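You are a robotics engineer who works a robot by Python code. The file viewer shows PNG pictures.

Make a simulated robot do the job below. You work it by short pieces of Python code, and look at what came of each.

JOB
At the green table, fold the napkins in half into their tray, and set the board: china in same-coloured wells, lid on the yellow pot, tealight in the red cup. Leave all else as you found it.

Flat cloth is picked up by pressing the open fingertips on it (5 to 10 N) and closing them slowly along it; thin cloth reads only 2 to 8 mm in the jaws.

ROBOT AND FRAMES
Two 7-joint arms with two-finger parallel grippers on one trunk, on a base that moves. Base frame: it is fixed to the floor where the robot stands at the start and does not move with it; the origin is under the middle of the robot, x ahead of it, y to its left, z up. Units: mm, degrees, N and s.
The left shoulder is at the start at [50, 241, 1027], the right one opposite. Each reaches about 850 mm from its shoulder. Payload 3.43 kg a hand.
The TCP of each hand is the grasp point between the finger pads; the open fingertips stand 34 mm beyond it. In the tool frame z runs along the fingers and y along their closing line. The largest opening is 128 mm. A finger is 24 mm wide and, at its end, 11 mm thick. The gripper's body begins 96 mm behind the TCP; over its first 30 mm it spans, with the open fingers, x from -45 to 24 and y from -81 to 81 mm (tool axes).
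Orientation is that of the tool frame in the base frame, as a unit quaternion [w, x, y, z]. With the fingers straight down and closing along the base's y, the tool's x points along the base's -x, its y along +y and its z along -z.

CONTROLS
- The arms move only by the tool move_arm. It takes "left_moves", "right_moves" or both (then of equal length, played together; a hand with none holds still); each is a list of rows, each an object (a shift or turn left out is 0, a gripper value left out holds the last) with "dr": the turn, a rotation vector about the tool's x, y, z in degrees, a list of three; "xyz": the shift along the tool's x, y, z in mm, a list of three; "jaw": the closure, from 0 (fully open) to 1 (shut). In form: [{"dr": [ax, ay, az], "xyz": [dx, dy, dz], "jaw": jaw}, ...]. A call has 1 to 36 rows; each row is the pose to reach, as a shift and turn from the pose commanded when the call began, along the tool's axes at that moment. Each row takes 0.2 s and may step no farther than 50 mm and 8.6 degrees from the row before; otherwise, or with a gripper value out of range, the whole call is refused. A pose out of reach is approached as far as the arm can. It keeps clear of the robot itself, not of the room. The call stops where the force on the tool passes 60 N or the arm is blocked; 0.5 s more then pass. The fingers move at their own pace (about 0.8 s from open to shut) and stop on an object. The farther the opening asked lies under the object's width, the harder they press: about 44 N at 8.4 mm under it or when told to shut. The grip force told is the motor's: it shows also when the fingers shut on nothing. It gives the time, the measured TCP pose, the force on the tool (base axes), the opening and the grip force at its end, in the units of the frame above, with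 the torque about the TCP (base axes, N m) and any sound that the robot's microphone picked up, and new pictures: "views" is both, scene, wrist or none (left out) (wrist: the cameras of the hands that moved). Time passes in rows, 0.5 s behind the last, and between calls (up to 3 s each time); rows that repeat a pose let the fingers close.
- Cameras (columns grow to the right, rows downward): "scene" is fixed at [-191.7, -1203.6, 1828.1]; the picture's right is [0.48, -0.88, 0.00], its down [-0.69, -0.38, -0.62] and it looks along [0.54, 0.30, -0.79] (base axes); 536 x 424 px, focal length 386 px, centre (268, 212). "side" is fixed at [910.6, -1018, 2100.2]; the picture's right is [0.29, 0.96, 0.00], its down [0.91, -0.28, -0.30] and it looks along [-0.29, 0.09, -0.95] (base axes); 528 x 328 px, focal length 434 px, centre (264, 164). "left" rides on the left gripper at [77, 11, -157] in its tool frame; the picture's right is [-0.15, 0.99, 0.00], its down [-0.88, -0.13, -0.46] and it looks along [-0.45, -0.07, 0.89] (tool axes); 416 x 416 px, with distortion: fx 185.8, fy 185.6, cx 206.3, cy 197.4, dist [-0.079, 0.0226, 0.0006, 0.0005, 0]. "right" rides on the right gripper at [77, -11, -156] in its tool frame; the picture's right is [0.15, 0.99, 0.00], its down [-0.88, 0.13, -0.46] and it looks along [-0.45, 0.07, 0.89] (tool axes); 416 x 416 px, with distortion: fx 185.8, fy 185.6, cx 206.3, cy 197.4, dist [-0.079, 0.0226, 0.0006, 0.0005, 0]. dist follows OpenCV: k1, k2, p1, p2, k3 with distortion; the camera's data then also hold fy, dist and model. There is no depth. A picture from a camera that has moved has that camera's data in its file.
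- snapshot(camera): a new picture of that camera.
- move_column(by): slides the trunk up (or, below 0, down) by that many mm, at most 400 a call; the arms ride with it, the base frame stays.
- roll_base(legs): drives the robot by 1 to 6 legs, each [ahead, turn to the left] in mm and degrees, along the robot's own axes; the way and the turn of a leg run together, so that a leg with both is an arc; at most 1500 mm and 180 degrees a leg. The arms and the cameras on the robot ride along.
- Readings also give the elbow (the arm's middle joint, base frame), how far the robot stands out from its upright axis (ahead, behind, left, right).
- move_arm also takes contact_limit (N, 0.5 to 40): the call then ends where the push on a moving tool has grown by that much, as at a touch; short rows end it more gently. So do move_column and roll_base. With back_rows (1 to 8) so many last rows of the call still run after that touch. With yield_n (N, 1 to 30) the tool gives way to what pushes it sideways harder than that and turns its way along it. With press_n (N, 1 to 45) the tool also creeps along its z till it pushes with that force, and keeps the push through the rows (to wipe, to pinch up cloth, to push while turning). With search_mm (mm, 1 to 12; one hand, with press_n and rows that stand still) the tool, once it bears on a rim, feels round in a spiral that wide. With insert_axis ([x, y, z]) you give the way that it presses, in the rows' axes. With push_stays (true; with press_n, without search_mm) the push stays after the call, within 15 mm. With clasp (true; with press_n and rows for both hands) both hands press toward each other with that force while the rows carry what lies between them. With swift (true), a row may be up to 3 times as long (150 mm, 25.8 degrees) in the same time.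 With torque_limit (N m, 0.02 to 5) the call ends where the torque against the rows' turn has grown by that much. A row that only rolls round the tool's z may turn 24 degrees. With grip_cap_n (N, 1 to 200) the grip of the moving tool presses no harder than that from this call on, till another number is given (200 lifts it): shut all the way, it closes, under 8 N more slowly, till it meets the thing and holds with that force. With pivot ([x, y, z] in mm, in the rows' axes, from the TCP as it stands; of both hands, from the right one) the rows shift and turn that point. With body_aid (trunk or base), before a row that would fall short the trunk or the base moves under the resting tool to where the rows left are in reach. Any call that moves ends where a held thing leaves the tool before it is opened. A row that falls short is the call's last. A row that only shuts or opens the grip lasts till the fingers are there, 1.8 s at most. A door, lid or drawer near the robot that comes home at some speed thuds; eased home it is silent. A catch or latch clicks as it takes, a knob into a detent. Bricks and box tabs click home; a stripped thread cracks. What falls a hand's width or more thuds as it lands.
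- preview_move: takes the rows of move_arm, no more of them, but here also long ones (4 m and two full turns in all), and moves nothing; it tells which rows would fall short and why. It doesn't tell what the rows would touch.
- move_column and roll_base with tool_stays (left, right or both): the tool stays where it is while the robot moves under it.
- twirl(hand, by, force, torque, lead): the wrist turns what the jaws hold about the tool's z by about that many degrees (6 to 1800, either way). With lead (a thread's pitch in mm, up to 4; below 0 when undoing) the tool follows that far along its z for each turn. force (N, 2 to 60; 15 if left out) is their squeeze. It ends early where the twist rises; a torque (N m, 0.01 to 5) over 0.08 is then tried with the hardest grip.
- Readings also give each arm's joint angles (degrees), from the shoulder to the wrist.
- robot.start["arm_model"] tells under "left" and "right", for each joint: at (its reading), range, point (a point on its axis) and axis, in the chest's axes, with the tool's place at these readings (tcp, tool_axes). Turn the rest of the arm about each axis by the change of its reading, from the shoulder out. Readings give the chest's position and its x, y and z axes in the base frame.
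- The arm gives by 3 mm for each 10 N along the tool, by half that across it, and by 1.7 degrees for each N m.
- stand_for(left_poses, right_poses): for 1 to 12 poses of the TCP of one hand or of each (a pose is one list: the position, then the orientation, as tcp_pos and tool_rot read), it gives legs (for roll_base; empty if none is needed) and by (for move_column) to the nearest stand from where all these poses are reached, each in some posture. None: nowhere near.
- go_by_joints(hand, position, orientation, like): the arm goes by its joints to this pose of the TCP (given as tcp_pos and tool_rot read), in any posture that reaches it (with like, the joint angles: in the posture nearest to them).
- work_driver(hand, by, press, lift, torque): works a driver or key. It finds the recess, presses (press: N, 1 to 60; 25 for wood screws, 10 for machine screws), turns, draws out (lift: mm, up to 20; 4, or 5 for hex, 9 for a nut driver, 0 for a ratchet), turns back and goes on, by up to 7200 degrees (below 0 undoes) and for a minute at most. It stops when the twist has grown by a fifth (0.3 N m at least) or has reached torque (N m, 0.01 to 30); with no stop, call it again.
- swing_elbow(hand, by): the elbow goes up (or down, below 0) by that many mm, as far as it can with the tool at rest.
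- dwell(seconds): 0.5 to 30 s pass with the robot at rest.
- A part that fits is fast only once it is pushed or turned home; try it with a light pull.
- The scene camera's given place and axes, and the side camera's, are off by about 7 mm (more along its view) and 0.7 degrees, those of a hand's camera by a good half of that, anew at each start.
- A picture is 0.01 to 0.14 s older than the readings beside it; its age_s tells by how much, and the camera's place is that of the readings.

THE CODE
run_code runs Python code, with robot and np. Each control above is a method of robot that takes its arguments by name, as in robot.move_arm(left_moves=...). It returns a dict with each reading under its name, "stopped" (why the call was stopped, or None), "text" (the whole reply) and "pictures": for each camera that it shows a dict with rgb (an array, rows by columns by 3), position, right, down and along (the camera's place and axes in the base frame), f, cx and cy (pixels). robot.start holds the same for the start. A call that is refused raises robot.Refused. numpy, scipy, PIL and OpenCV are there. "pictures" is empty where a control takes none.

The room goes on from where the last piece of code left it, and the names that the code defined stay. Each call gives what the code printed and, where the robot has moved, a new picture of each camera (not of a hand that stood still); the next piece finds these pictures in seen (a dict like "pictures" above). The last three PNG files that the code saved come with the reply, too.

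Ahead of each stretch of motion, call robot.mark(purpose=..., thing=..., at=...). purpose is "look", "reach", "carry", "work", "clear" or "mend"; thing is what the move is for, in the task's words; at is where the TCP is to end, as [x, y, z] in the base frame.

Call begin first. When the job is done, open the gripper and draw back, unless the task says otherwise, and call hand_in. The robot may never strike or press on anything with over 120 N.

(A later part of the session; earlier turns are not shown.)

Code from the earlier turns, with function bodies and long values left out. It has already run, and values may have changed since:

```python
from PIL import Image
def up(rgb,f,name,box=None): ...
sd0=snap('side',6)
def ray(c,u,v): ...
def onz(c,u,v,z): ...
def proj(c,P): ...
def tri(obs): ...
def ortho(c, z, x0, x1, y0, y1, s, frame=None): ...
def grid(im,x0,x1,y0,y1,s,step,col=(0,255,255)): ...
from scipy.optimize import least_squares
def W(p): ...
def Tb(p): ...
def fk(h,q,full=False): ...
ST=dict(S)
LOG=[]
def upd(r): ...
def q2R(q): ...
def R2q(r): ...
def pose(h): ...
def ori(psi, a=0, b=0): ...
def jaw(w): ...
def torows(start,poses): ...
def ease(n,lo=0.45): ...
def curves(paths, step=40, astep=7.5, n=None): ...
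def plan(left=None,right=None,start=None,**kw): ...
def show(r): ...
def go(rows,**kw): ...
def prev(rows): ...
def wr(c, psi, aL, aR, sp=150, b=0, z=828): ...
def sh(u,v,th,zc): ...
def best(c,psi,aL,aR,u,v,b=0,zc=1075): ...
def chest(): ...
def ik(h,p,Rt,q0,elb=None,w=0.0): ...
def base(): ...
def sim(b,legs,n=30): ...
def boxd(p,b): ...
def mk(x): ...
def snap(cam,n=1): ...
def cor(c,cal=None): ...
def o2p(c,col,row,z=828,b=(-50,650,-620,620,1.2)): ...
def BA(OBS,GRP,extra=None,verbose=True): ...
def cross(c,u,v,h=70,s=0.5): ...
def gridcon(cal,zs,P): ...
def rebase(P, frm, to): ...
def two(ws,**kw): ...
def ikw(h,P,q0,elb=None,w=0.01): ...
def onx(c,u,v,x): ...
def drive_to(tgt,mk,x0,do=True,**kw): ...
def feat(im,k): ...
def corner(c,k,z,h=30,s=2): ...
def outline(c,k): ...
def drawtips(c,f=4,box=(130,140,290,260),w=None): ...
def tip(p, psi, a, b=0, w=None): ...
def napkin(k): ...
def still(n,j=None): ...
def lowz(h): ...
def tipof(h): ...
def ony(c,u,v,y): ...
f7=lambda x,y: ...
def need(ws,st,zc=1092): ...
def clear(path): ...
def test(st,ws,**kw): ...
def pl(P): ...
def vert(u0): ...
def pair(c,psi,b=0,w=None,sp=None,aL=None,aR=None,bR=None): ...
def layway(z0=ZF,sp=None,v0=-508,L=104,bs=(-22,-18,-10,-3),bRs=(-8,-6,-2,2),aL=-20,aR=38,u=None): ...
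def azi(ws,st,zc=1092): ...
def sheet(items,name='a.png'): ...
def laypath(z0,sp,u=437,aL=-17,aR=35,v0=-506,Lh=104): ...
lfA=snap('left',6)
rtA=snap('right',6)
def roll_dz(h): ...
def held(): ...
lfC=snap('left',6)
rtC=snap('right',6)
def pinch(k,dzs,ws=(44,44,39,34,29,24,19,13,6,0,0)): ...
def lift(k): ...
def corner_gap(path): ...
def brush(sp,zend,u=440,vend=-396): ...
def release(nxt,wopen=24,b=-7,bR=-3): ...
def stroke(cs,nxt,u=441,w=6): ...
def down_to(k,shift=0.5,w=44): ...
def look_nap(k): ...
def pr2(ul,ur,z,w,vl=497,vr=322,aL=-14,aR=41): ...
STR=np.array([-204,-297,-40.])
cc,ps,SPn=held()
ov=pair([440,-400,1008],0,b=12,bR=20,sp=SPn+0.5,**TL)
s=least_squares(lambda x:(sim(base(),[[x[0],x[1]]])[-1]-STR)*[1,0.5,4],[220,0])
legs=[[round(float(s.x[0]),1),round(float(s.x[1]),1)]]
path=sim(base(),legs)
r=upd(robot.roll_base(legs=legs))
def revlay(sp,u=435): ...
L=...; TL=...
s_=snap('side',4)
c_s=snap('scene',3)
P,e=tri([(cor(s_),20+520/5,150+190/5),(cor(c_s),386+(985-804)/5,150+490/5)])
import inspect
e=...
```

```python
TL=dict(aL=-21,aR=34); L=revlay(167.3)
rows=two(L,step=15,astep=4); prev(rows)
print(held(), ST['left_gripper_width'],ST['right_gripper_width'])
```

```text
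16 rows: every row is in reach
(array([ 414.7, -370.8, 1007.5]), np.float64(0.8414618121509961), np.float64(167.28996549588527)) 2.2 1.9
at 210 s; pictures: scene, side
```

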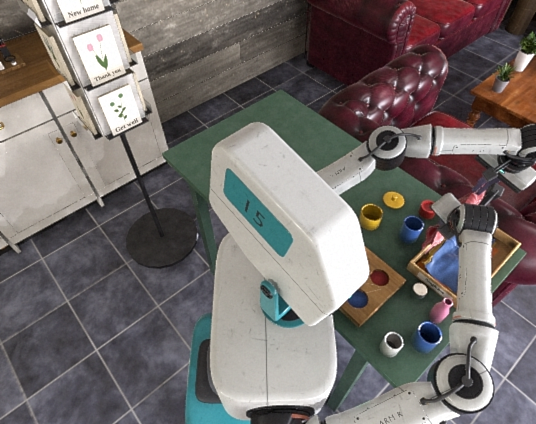

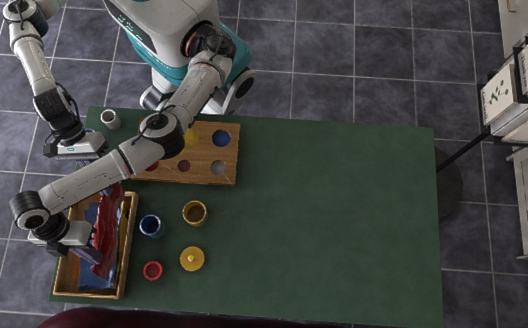

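```python
robot.mark(purpose='carry',thing='red napkin',at=[float(x) for x in L[-1][1][0]])
r=go(rows)
sd=snap('side'); sc=snap('scene'); lf=snap('left'); rt=snap('right')
sheet([(sd,4,(30,160,170,320)),(sc,4,(390,170,536,330))],'a.png')
sheet([(lf,1.7,(0,0,416,416)),(rt,1.7,(0,0,416,416))],'b.png')
```

```text
t 213.8 stopped: None
  left T [ 506.2 -498.5  861.7] F [-0.2, -0.4, -0.1] w 2.2 g 38.4 q [94.8, 16.4, -110.4, 34.3, -89.2, 71.2, -120.3] elb [ 237.1 -258.6 1111. ]
  right T [ 332.6 -501.1  861. ] F [-2.0, -3.0, -1.4] w 1.9 g 43.5 q [89.5, -8.1, -97.0, 59.3, -101.7, 52.2, 34.5] elb [ -73.4 -635.9 1087. ]
  base T [-229.6 -273.8] -39.7 chest [51.2, -1034.0, 1092.3] out [740.0, 280.0, 380.0, 300.0]
at 214 s; pictures: scene, right, left, side, a.png, b.png
```

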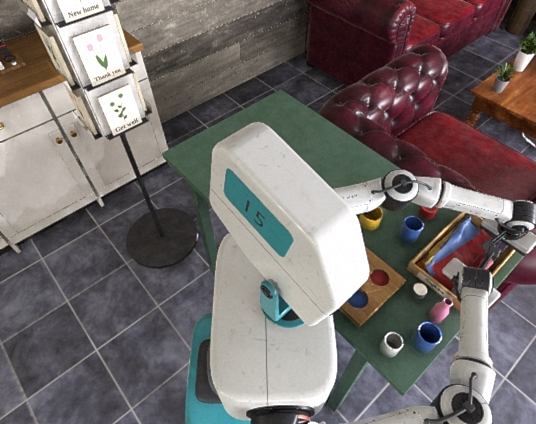

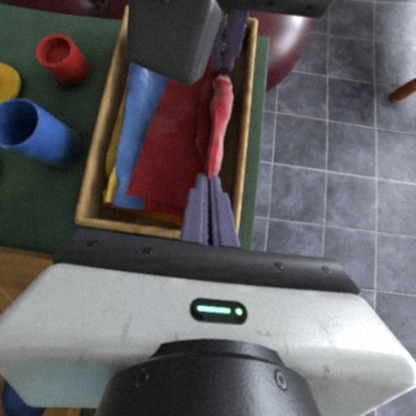

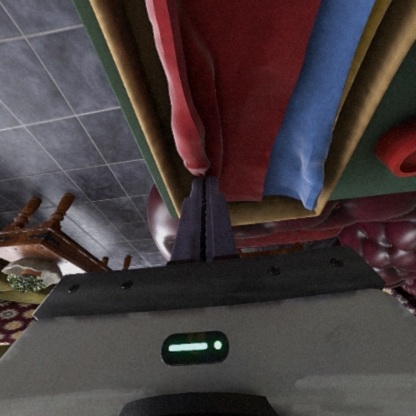

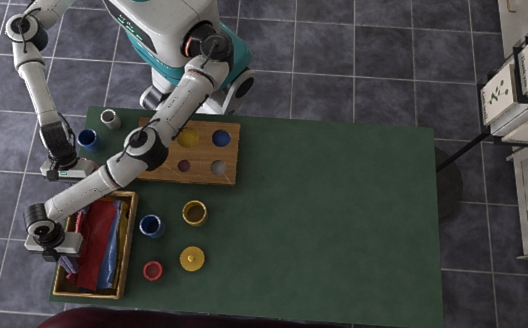

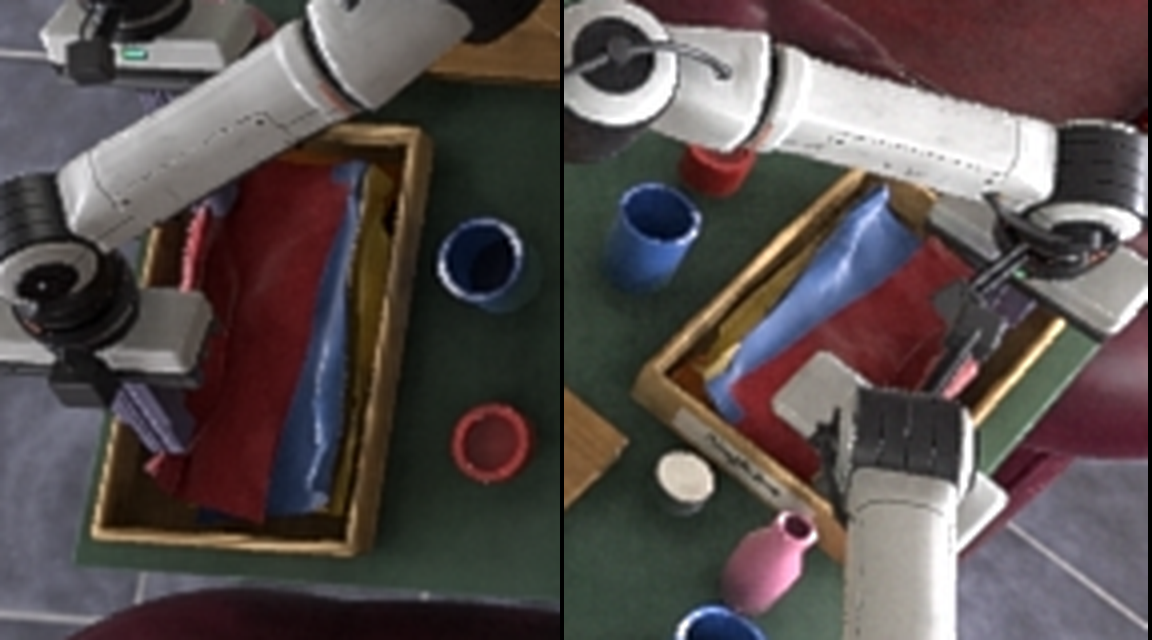

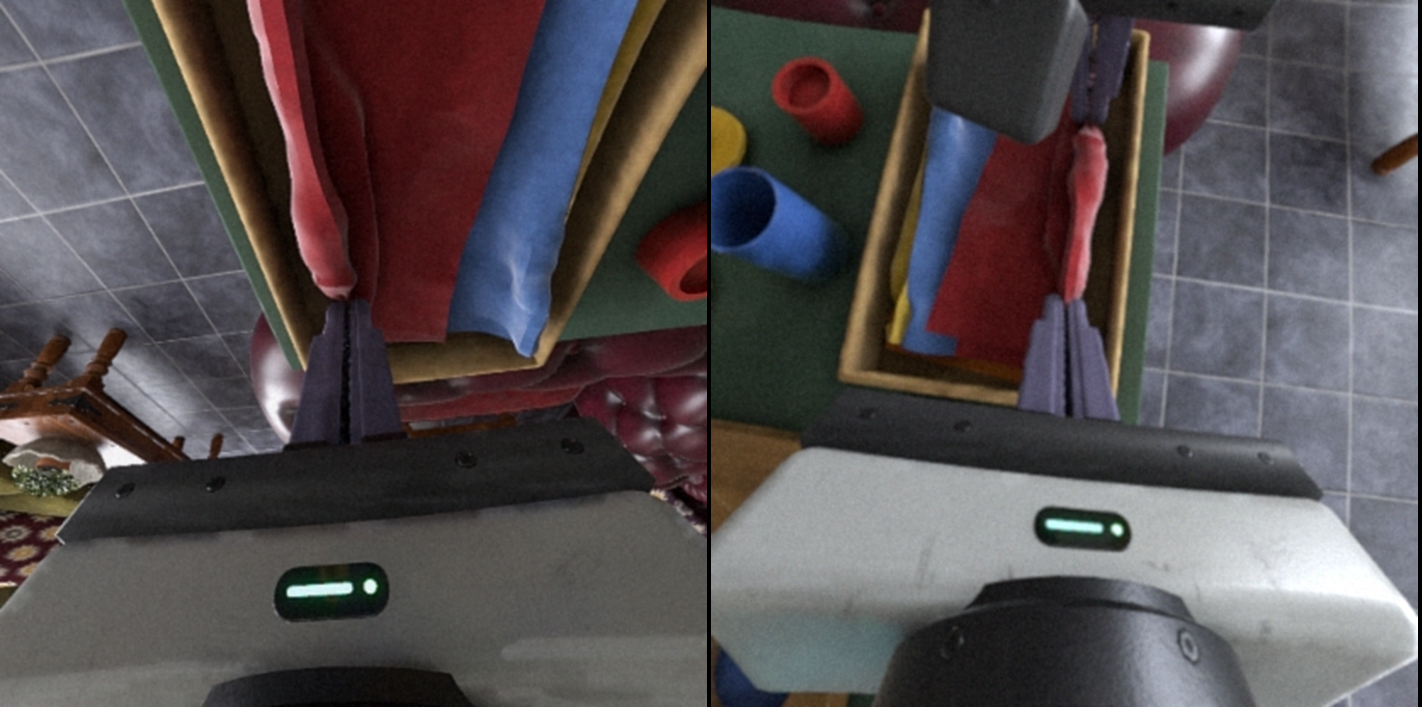

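```python
b=(270,610,-560,-330)
ims=[grid(ortho(cor(c),825,*b,2.2,frame=W),*b,2.2,20) for c in (sd,lf,rt)]
Image.fromarray(np.hstack(ims)).save('a.png')
sheet([(lf,4,(130,0,340,220)),(rt,4,(100,50,270,240))],'b.png')
print(tipof('left'),tipof('right'),lowz('left'),lowz('right'))
```

```text
[ 518.4 -499.   830. ] [ 351.7 -498.9  832.9] 825.5638442542032 825.773248343967
at 214 s; pictures: a.png, b.png
```

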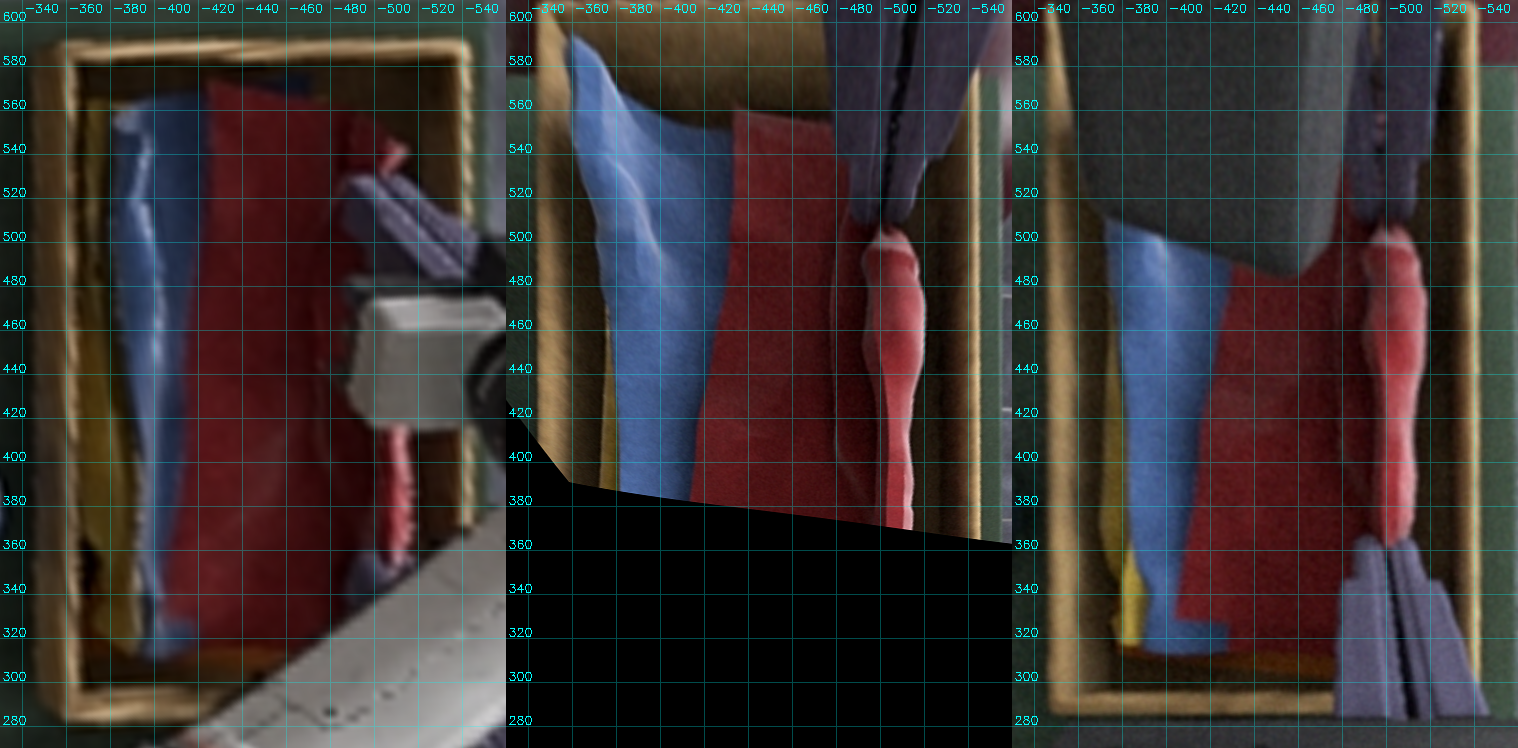

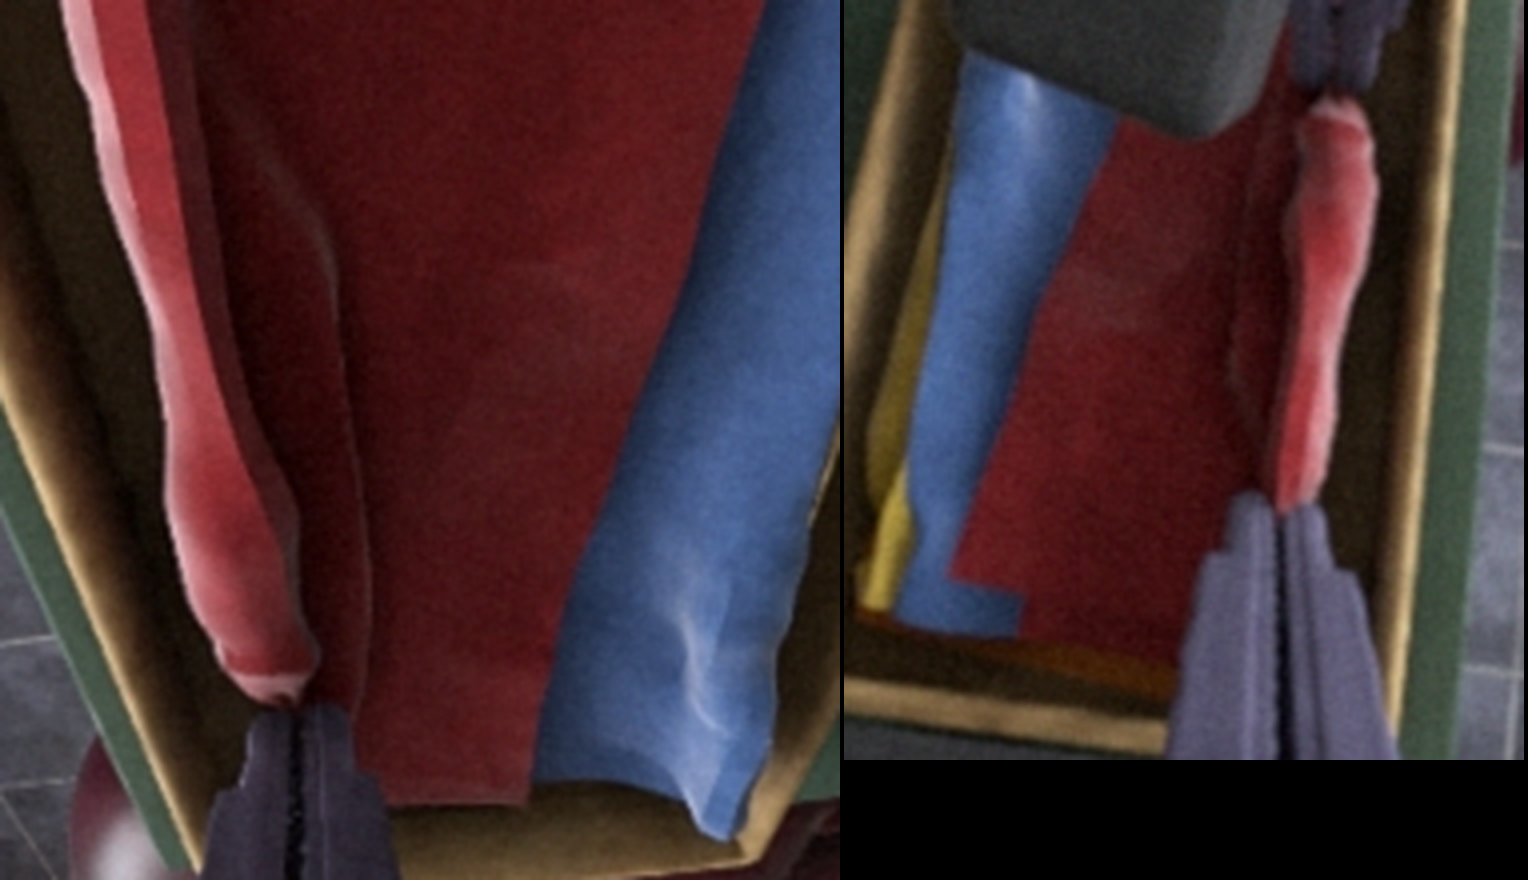

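```python
k=dict(sp=167.3,**TL)
d1=[pair([435,-506,826],0,b=3,bR=7,**k),pair([435,-513,824],0,b=6,bR=10,**k)]
rows1=two(d1,step=6,astep=3); prev(rows1)
robot.mark(purpose='work',thing='red napkin',at=[float(x) for x in d1[-1][1][0]])
r=go(rows1)
o=[pair([435,-511,824],0,b=6,bR=10,w=14,**k),pair([435,-509,825],0,b=6,bR=10,w=14,**k)]
rest=curves([[(*o[1][i][:2],None),pair([435,-506,865],0,b=6,bR=10,w=14,**k)[i],pair([425,-485,945],0,b=6,bR=12,w=14,**k)[i]] for i in(0,1)],step=28,astep=6)
rows={h+'_moves':torows(pose(h),[o[0][i],o[1][i],o[1][i]]+rest[i]) for i,h in enumerate(('left','right'))}
p=prev(rows)
if 'every row' in p['text'] and not r['stopped']:
    robot.mark(purpose='clear',thing='red napkin',at=[float(x) for x in rest[1][-1][0]])
    r=go(rows)
sd=snap('side'); sc=snap('scene'); lf=snap('left'); rt=snap('right')
b=(270,610,-560,-330)
Image.fromarray(np.hstack([grid(ortho(cor(c),825,*b,2.2,frame=W),*b,2.2,20) for c in (sd,lf,rt)])).save('a.png')
sheet([(lf,1.7,(0,0,416,416)),(rt,1.7,(0,0,416,416))],'b.png')
```

```text
4 rows: left hand would fall short: row 3, 4 (row 3: the arm is stretched; short by 5.0 mm and 2.0 degrees; no clear posture reaches the last pose from here; it does with the base 100.0 mm ahead and 0.0 to the left; it does with the tool turned by [-13.0, -6.0, -5.0] degrees about the base axes; with body_aid the robot looks for a place from which the rows are in reach)
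t 215.0 stopped: None
  left T [ 506.1 -507.8  862.2] F [-0.5, -1.5, 0.1] w 2.2 g 37.8 q [90.9, 3.8, -110.3, 11.2, -88.0, 75.1, -131.4] elb [ 200.2 -316.4 1091. ]
  right T [ 332.1 -514.9  859.6] F [-1.0, -3.0, -2.6] w 1.9 g 44.9 q [87.7, -5.4, -94.6, 58.3, -98.1, 51.0, 30.0] elb [ -80.5 -648.3 1079. ]
  base T [-229.7 -273.8] -39.7 chest [51.2, -1033.9, 1092.6] out [750.0, 280.0, 330.0, 300.0]
9 rows: left hand would fall short: row 1, 2, 3, 4, 5, 6, 7 (row 1: the arm is stretched; short by 7.0 mm and 3.0 degrees; another posture of the arm reaches the last pose; with body_aid the robot looks for a place from which the rows are in reach)
at 215 s; pictures: scene, right, left, side, a.png, b.png
```

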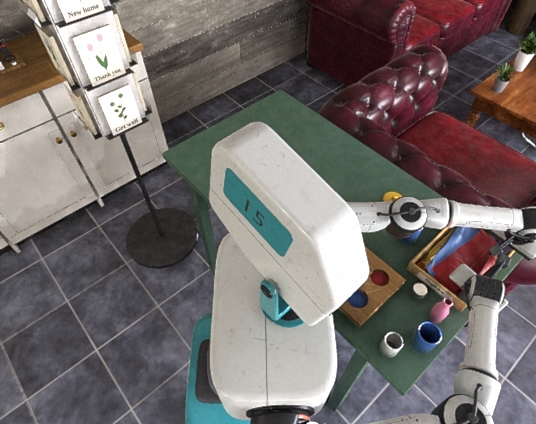

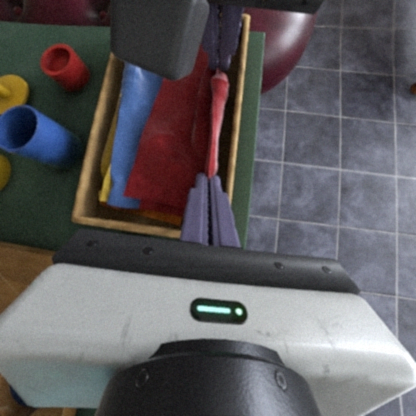

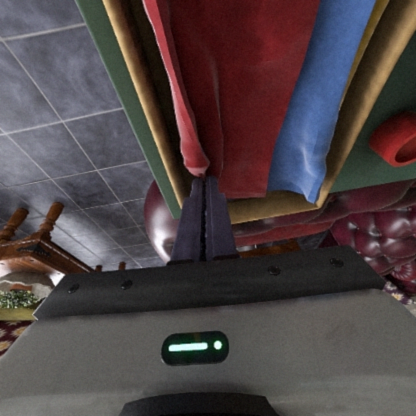

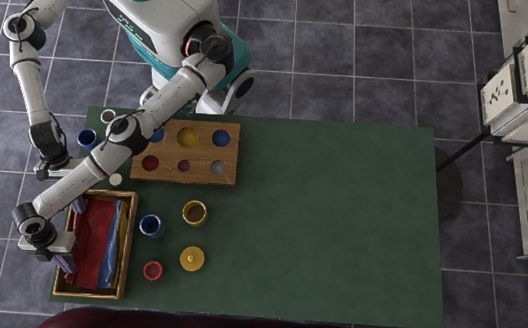

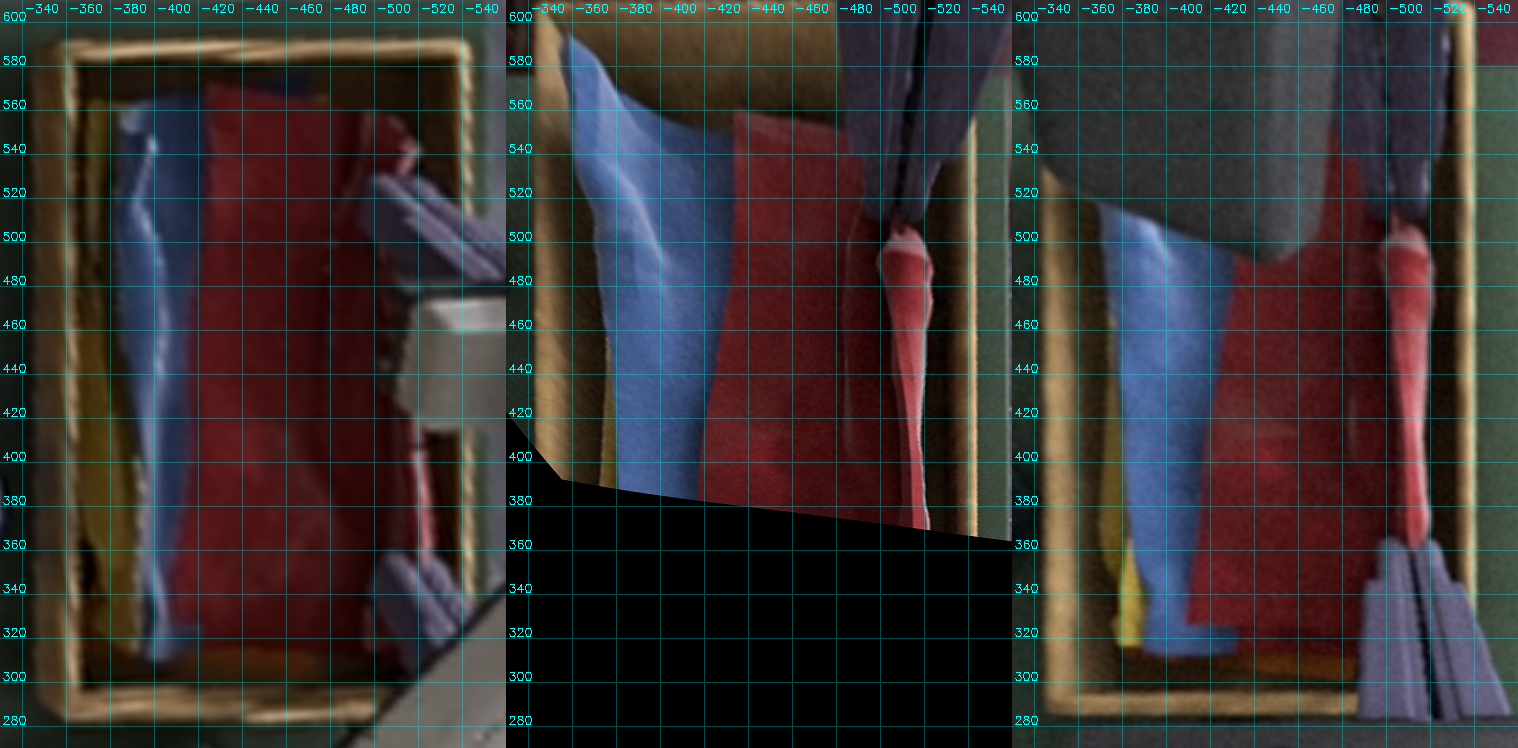

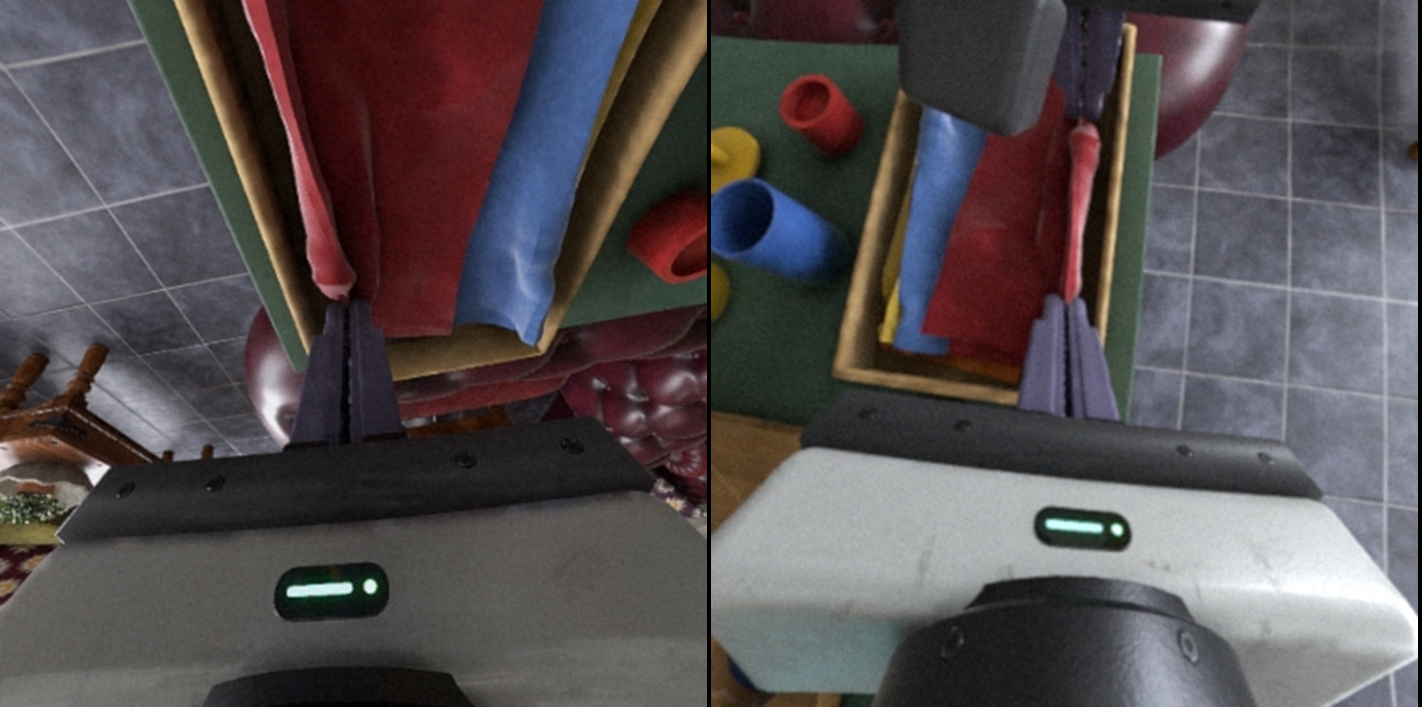

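```python
tl,tr=tipof('left'),tipof('right'); print(tl,tr,lowz('left'),lowz('right'))
def wp(dv,z,b,bR,du=0,w=14):
    return (tip([tl[0]+du,tl[1]+dv*0.5,z+1],180,TL['aL'],-b,w),tip([tr[0]+du,tr[1]+dv,z],0,TL['aR'],bR,w))
o=[wp(2,824,2,9),wp(5,825,1,8)]
rest=curves([[(*o[1][i][:2],None),wp(7,865,0,8)[i],wp(30,945,0,10,-10)[i]] for i in(0,1)],step=28,astep=6)
rows={h+'_moves':torows(pose(h),[o[0][i],o[1][i],o[1][i]]+rest[i]) for i,h in enumerate(('left','right'))}
p=prev(rows)
if 'every row' in p['text']:
    robot.mark(purpose='clear',thing='red napkin',at=[float(x) for x in rest[1][-1][0]])
    r=go(rows)
    sd=snap('side'); sc=snap('scene'); lf=snap('left'); rt=snap('right')
    b=(270,610,-560,-330)
    Image.fromarray(np.hstack([grid(ortho(cor(c),825,*b,2.2,frame=W),*b,2.2,20) for c in (sd,lf,rt)])).save('a.png')
    sheet([(lf,1.7,(0,0,416,416)),(rt,1.7,(0,0,416,416))],'b.png')
```

```text
[ 518.4 -506.   830.6] [ 351.1 -510.6  831.7] 825.8665576608445 824.2140412027885
9 rows: every row is in reach
t 217.3 stopped: None
  left T [ 497.  -490.6  981.7] F [0.5, -1.1, -0.6] w 14.3 g 0.0 q [105.8, 16.1, -108.3, 33.5, -87.3, 83.3, -123.8] elb [ 229.4 -255.1 1168. ]
  right T [ 322.  -484.5  979.9] F [-2.2, -1.5, -3.2] w 13.8 g 0.2 q [99.1, -6.2, -87.6, 61.7, -92.5, 61.7, 34.2] elb [ -81.7 -642.3 1141. ]
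  base T [-229.7 -273.7] -39.7 chest [51.2, -1034.1, 1092.0] out [730.0, 280.0, 370.0, 300.0]
at 217 s; pictures: scene, right, left, side, a.png, b.png
```

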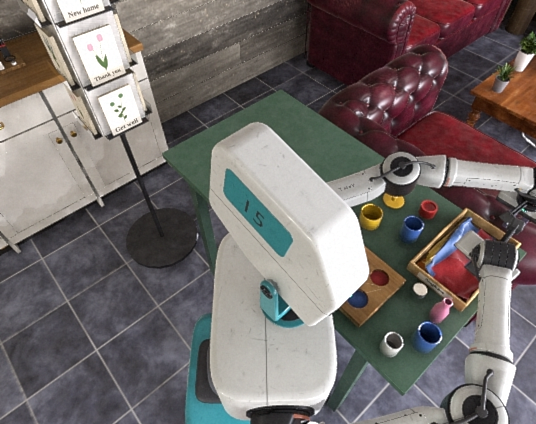

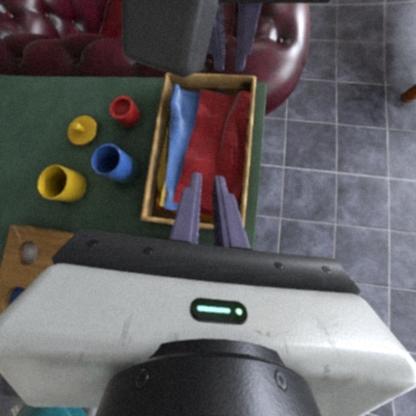

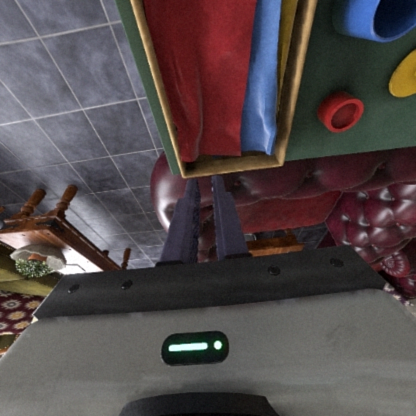

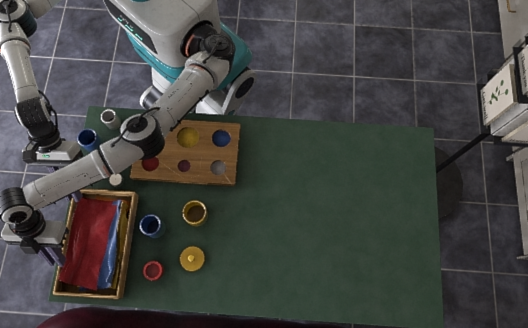

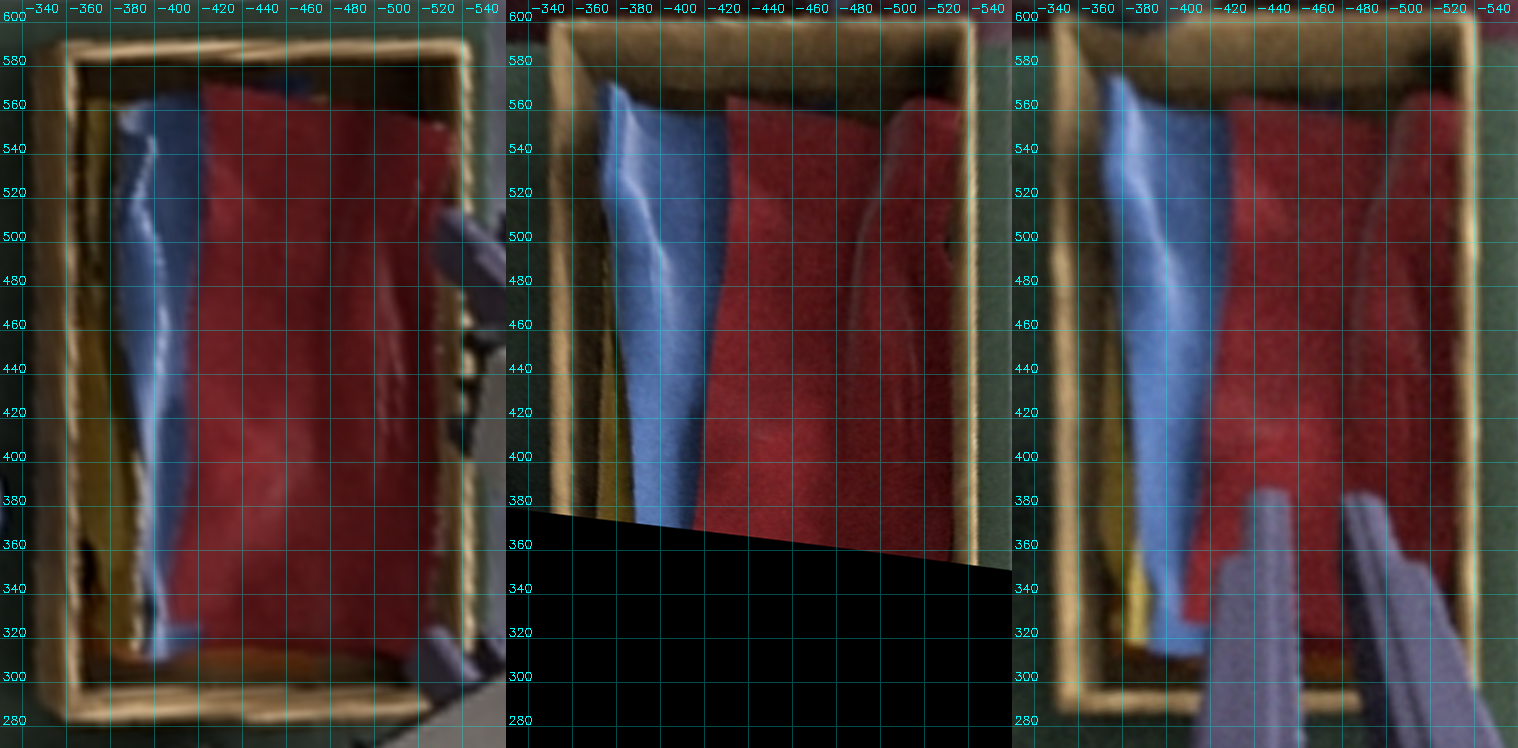

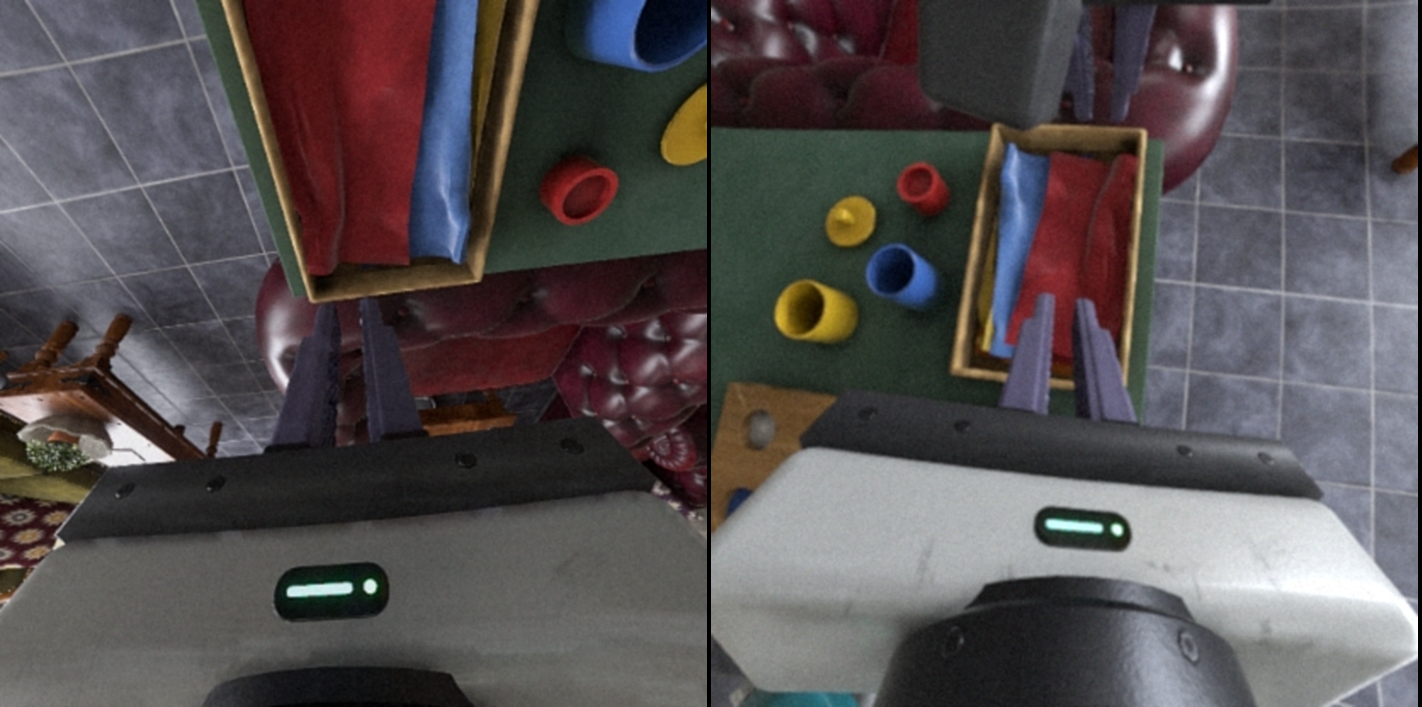

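```python
lfR,rtR,sdR,scR=lf,rt,sd,sc
names=[n for n,v in globals().items() if isinstance(v,dict) and 'rgb' in v and 'name' in v]
print(names); print(len(LOG))
WELL=dict(wB1=(90.5,-116.3,57),wY=(94.2,-220.8,69),wB2=(90.0,-326.5,57),wW=(186.8,-115.9,47),wP=(189.3,-220.5,37),wR=(187.4,-325.8,52))
for n in names:
    c=globals()[n]
    if c['name'] in('left','right'):
        cc=cor(c); pos=Tb(cc['position'])
        vis=[]
        for k,(u,v,d) in WELL.items():
            P=W([u,v,825]); D=P-cc['position']
            if D@cc['along']>0.5*np.linalg.norm(D):
                uv=proj(cc,P[None])[0]
                if 10<uv[0]<406 and 10<uv[1]<250: vis.append((k,int(np.linalg.norm(D))))
        if vis: print(n,pos.round(),vis)
```

```text
['sc0', 'sd0', 'lf0', 'rt0', 'lf1', 'rt1', 'sc1', 'lf2', 'rt2', 'sd2', 'sc2', 'r_', 'lf3', 'rt3', 'sd3', 's_', 'sc3', 'lf4', 'rt4', 'sd4', 'sc4', 'lf5', 'rt5', 'sd5', 'lf6', 'rt6', 'sc7', 'lf8', 'rt8', 'sd8', 'lf9', 'rt9', 'sd9', 'sc9', 'lfA', 'rtA', 'lfB', 'rtB', 'sdB', 'scB', 'lfC', 'rtC', 'sdC', 'lfD', 'rtD', 'sdD', 'scD', 'l_', 'lfE', 'rtE', 'sdE', 'sdF', 'scF', 'c_s', 'sd', 'sc', 'lf', 'rt', 'lfR', 'rtR', 'sdR', 'scR']
0
lf2 [-138.  206. 1216.] [('wB1', 555)]
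rt2 [-182.   51. 1233.] [('wB1', 518), ('wW', 574)]
lf3 [-137.  206. 1280.] [('wB1', 602), ('wW', 644)]
rt3 [-181.   51. 1298.] [('wB1', 570), ('wW', 621)]
rt8 [ 265. -428. 1232.] [('wP', 463), ('wR', 427)]
lfA [ 172. -422. 1116.] [('wW', 423), ('wP', 354), ('wR', 307)]
rtA [  96. -447. 1169.] [('wB1', 476), ('wY', 411), ('wB2', 364), ('wW', 485), ('wP', 421), ('wR', 375)]
rtC [ 262. -393. 1159.] [('wB1', 466), ('wY', 411), ('wW', 440), ('wP', 383), ('wR', 348)]
rtE [ 290. -390. 1162.] [('wW', 446), ('wP', 390)]
at 217 s; pictures: none, as the robot has not moved
```

```python
b=(20,260,-400,-40)
ims=[grid(ortho(cor(c),825,*b,2.1,frame=W),*b,2.1,20) for c in (rtA,rtC,lfA,sd0)]
Image.fromarray(np.vstack([np.hstack(ims[:2]),np.hstack(ims[2:])])).save('a.png')
sheet([(rtA,1.8,(0,0,416,416)),(rtC,1.8,(0,0,416,416))],'b.png')
sheet([(lfA,1.8,(0,0,416,416)),(lfC,1.8,(0,0,416,416))],'c.png')
```

```text
at 217 s; pictures: a.png, b.png, c.png
```

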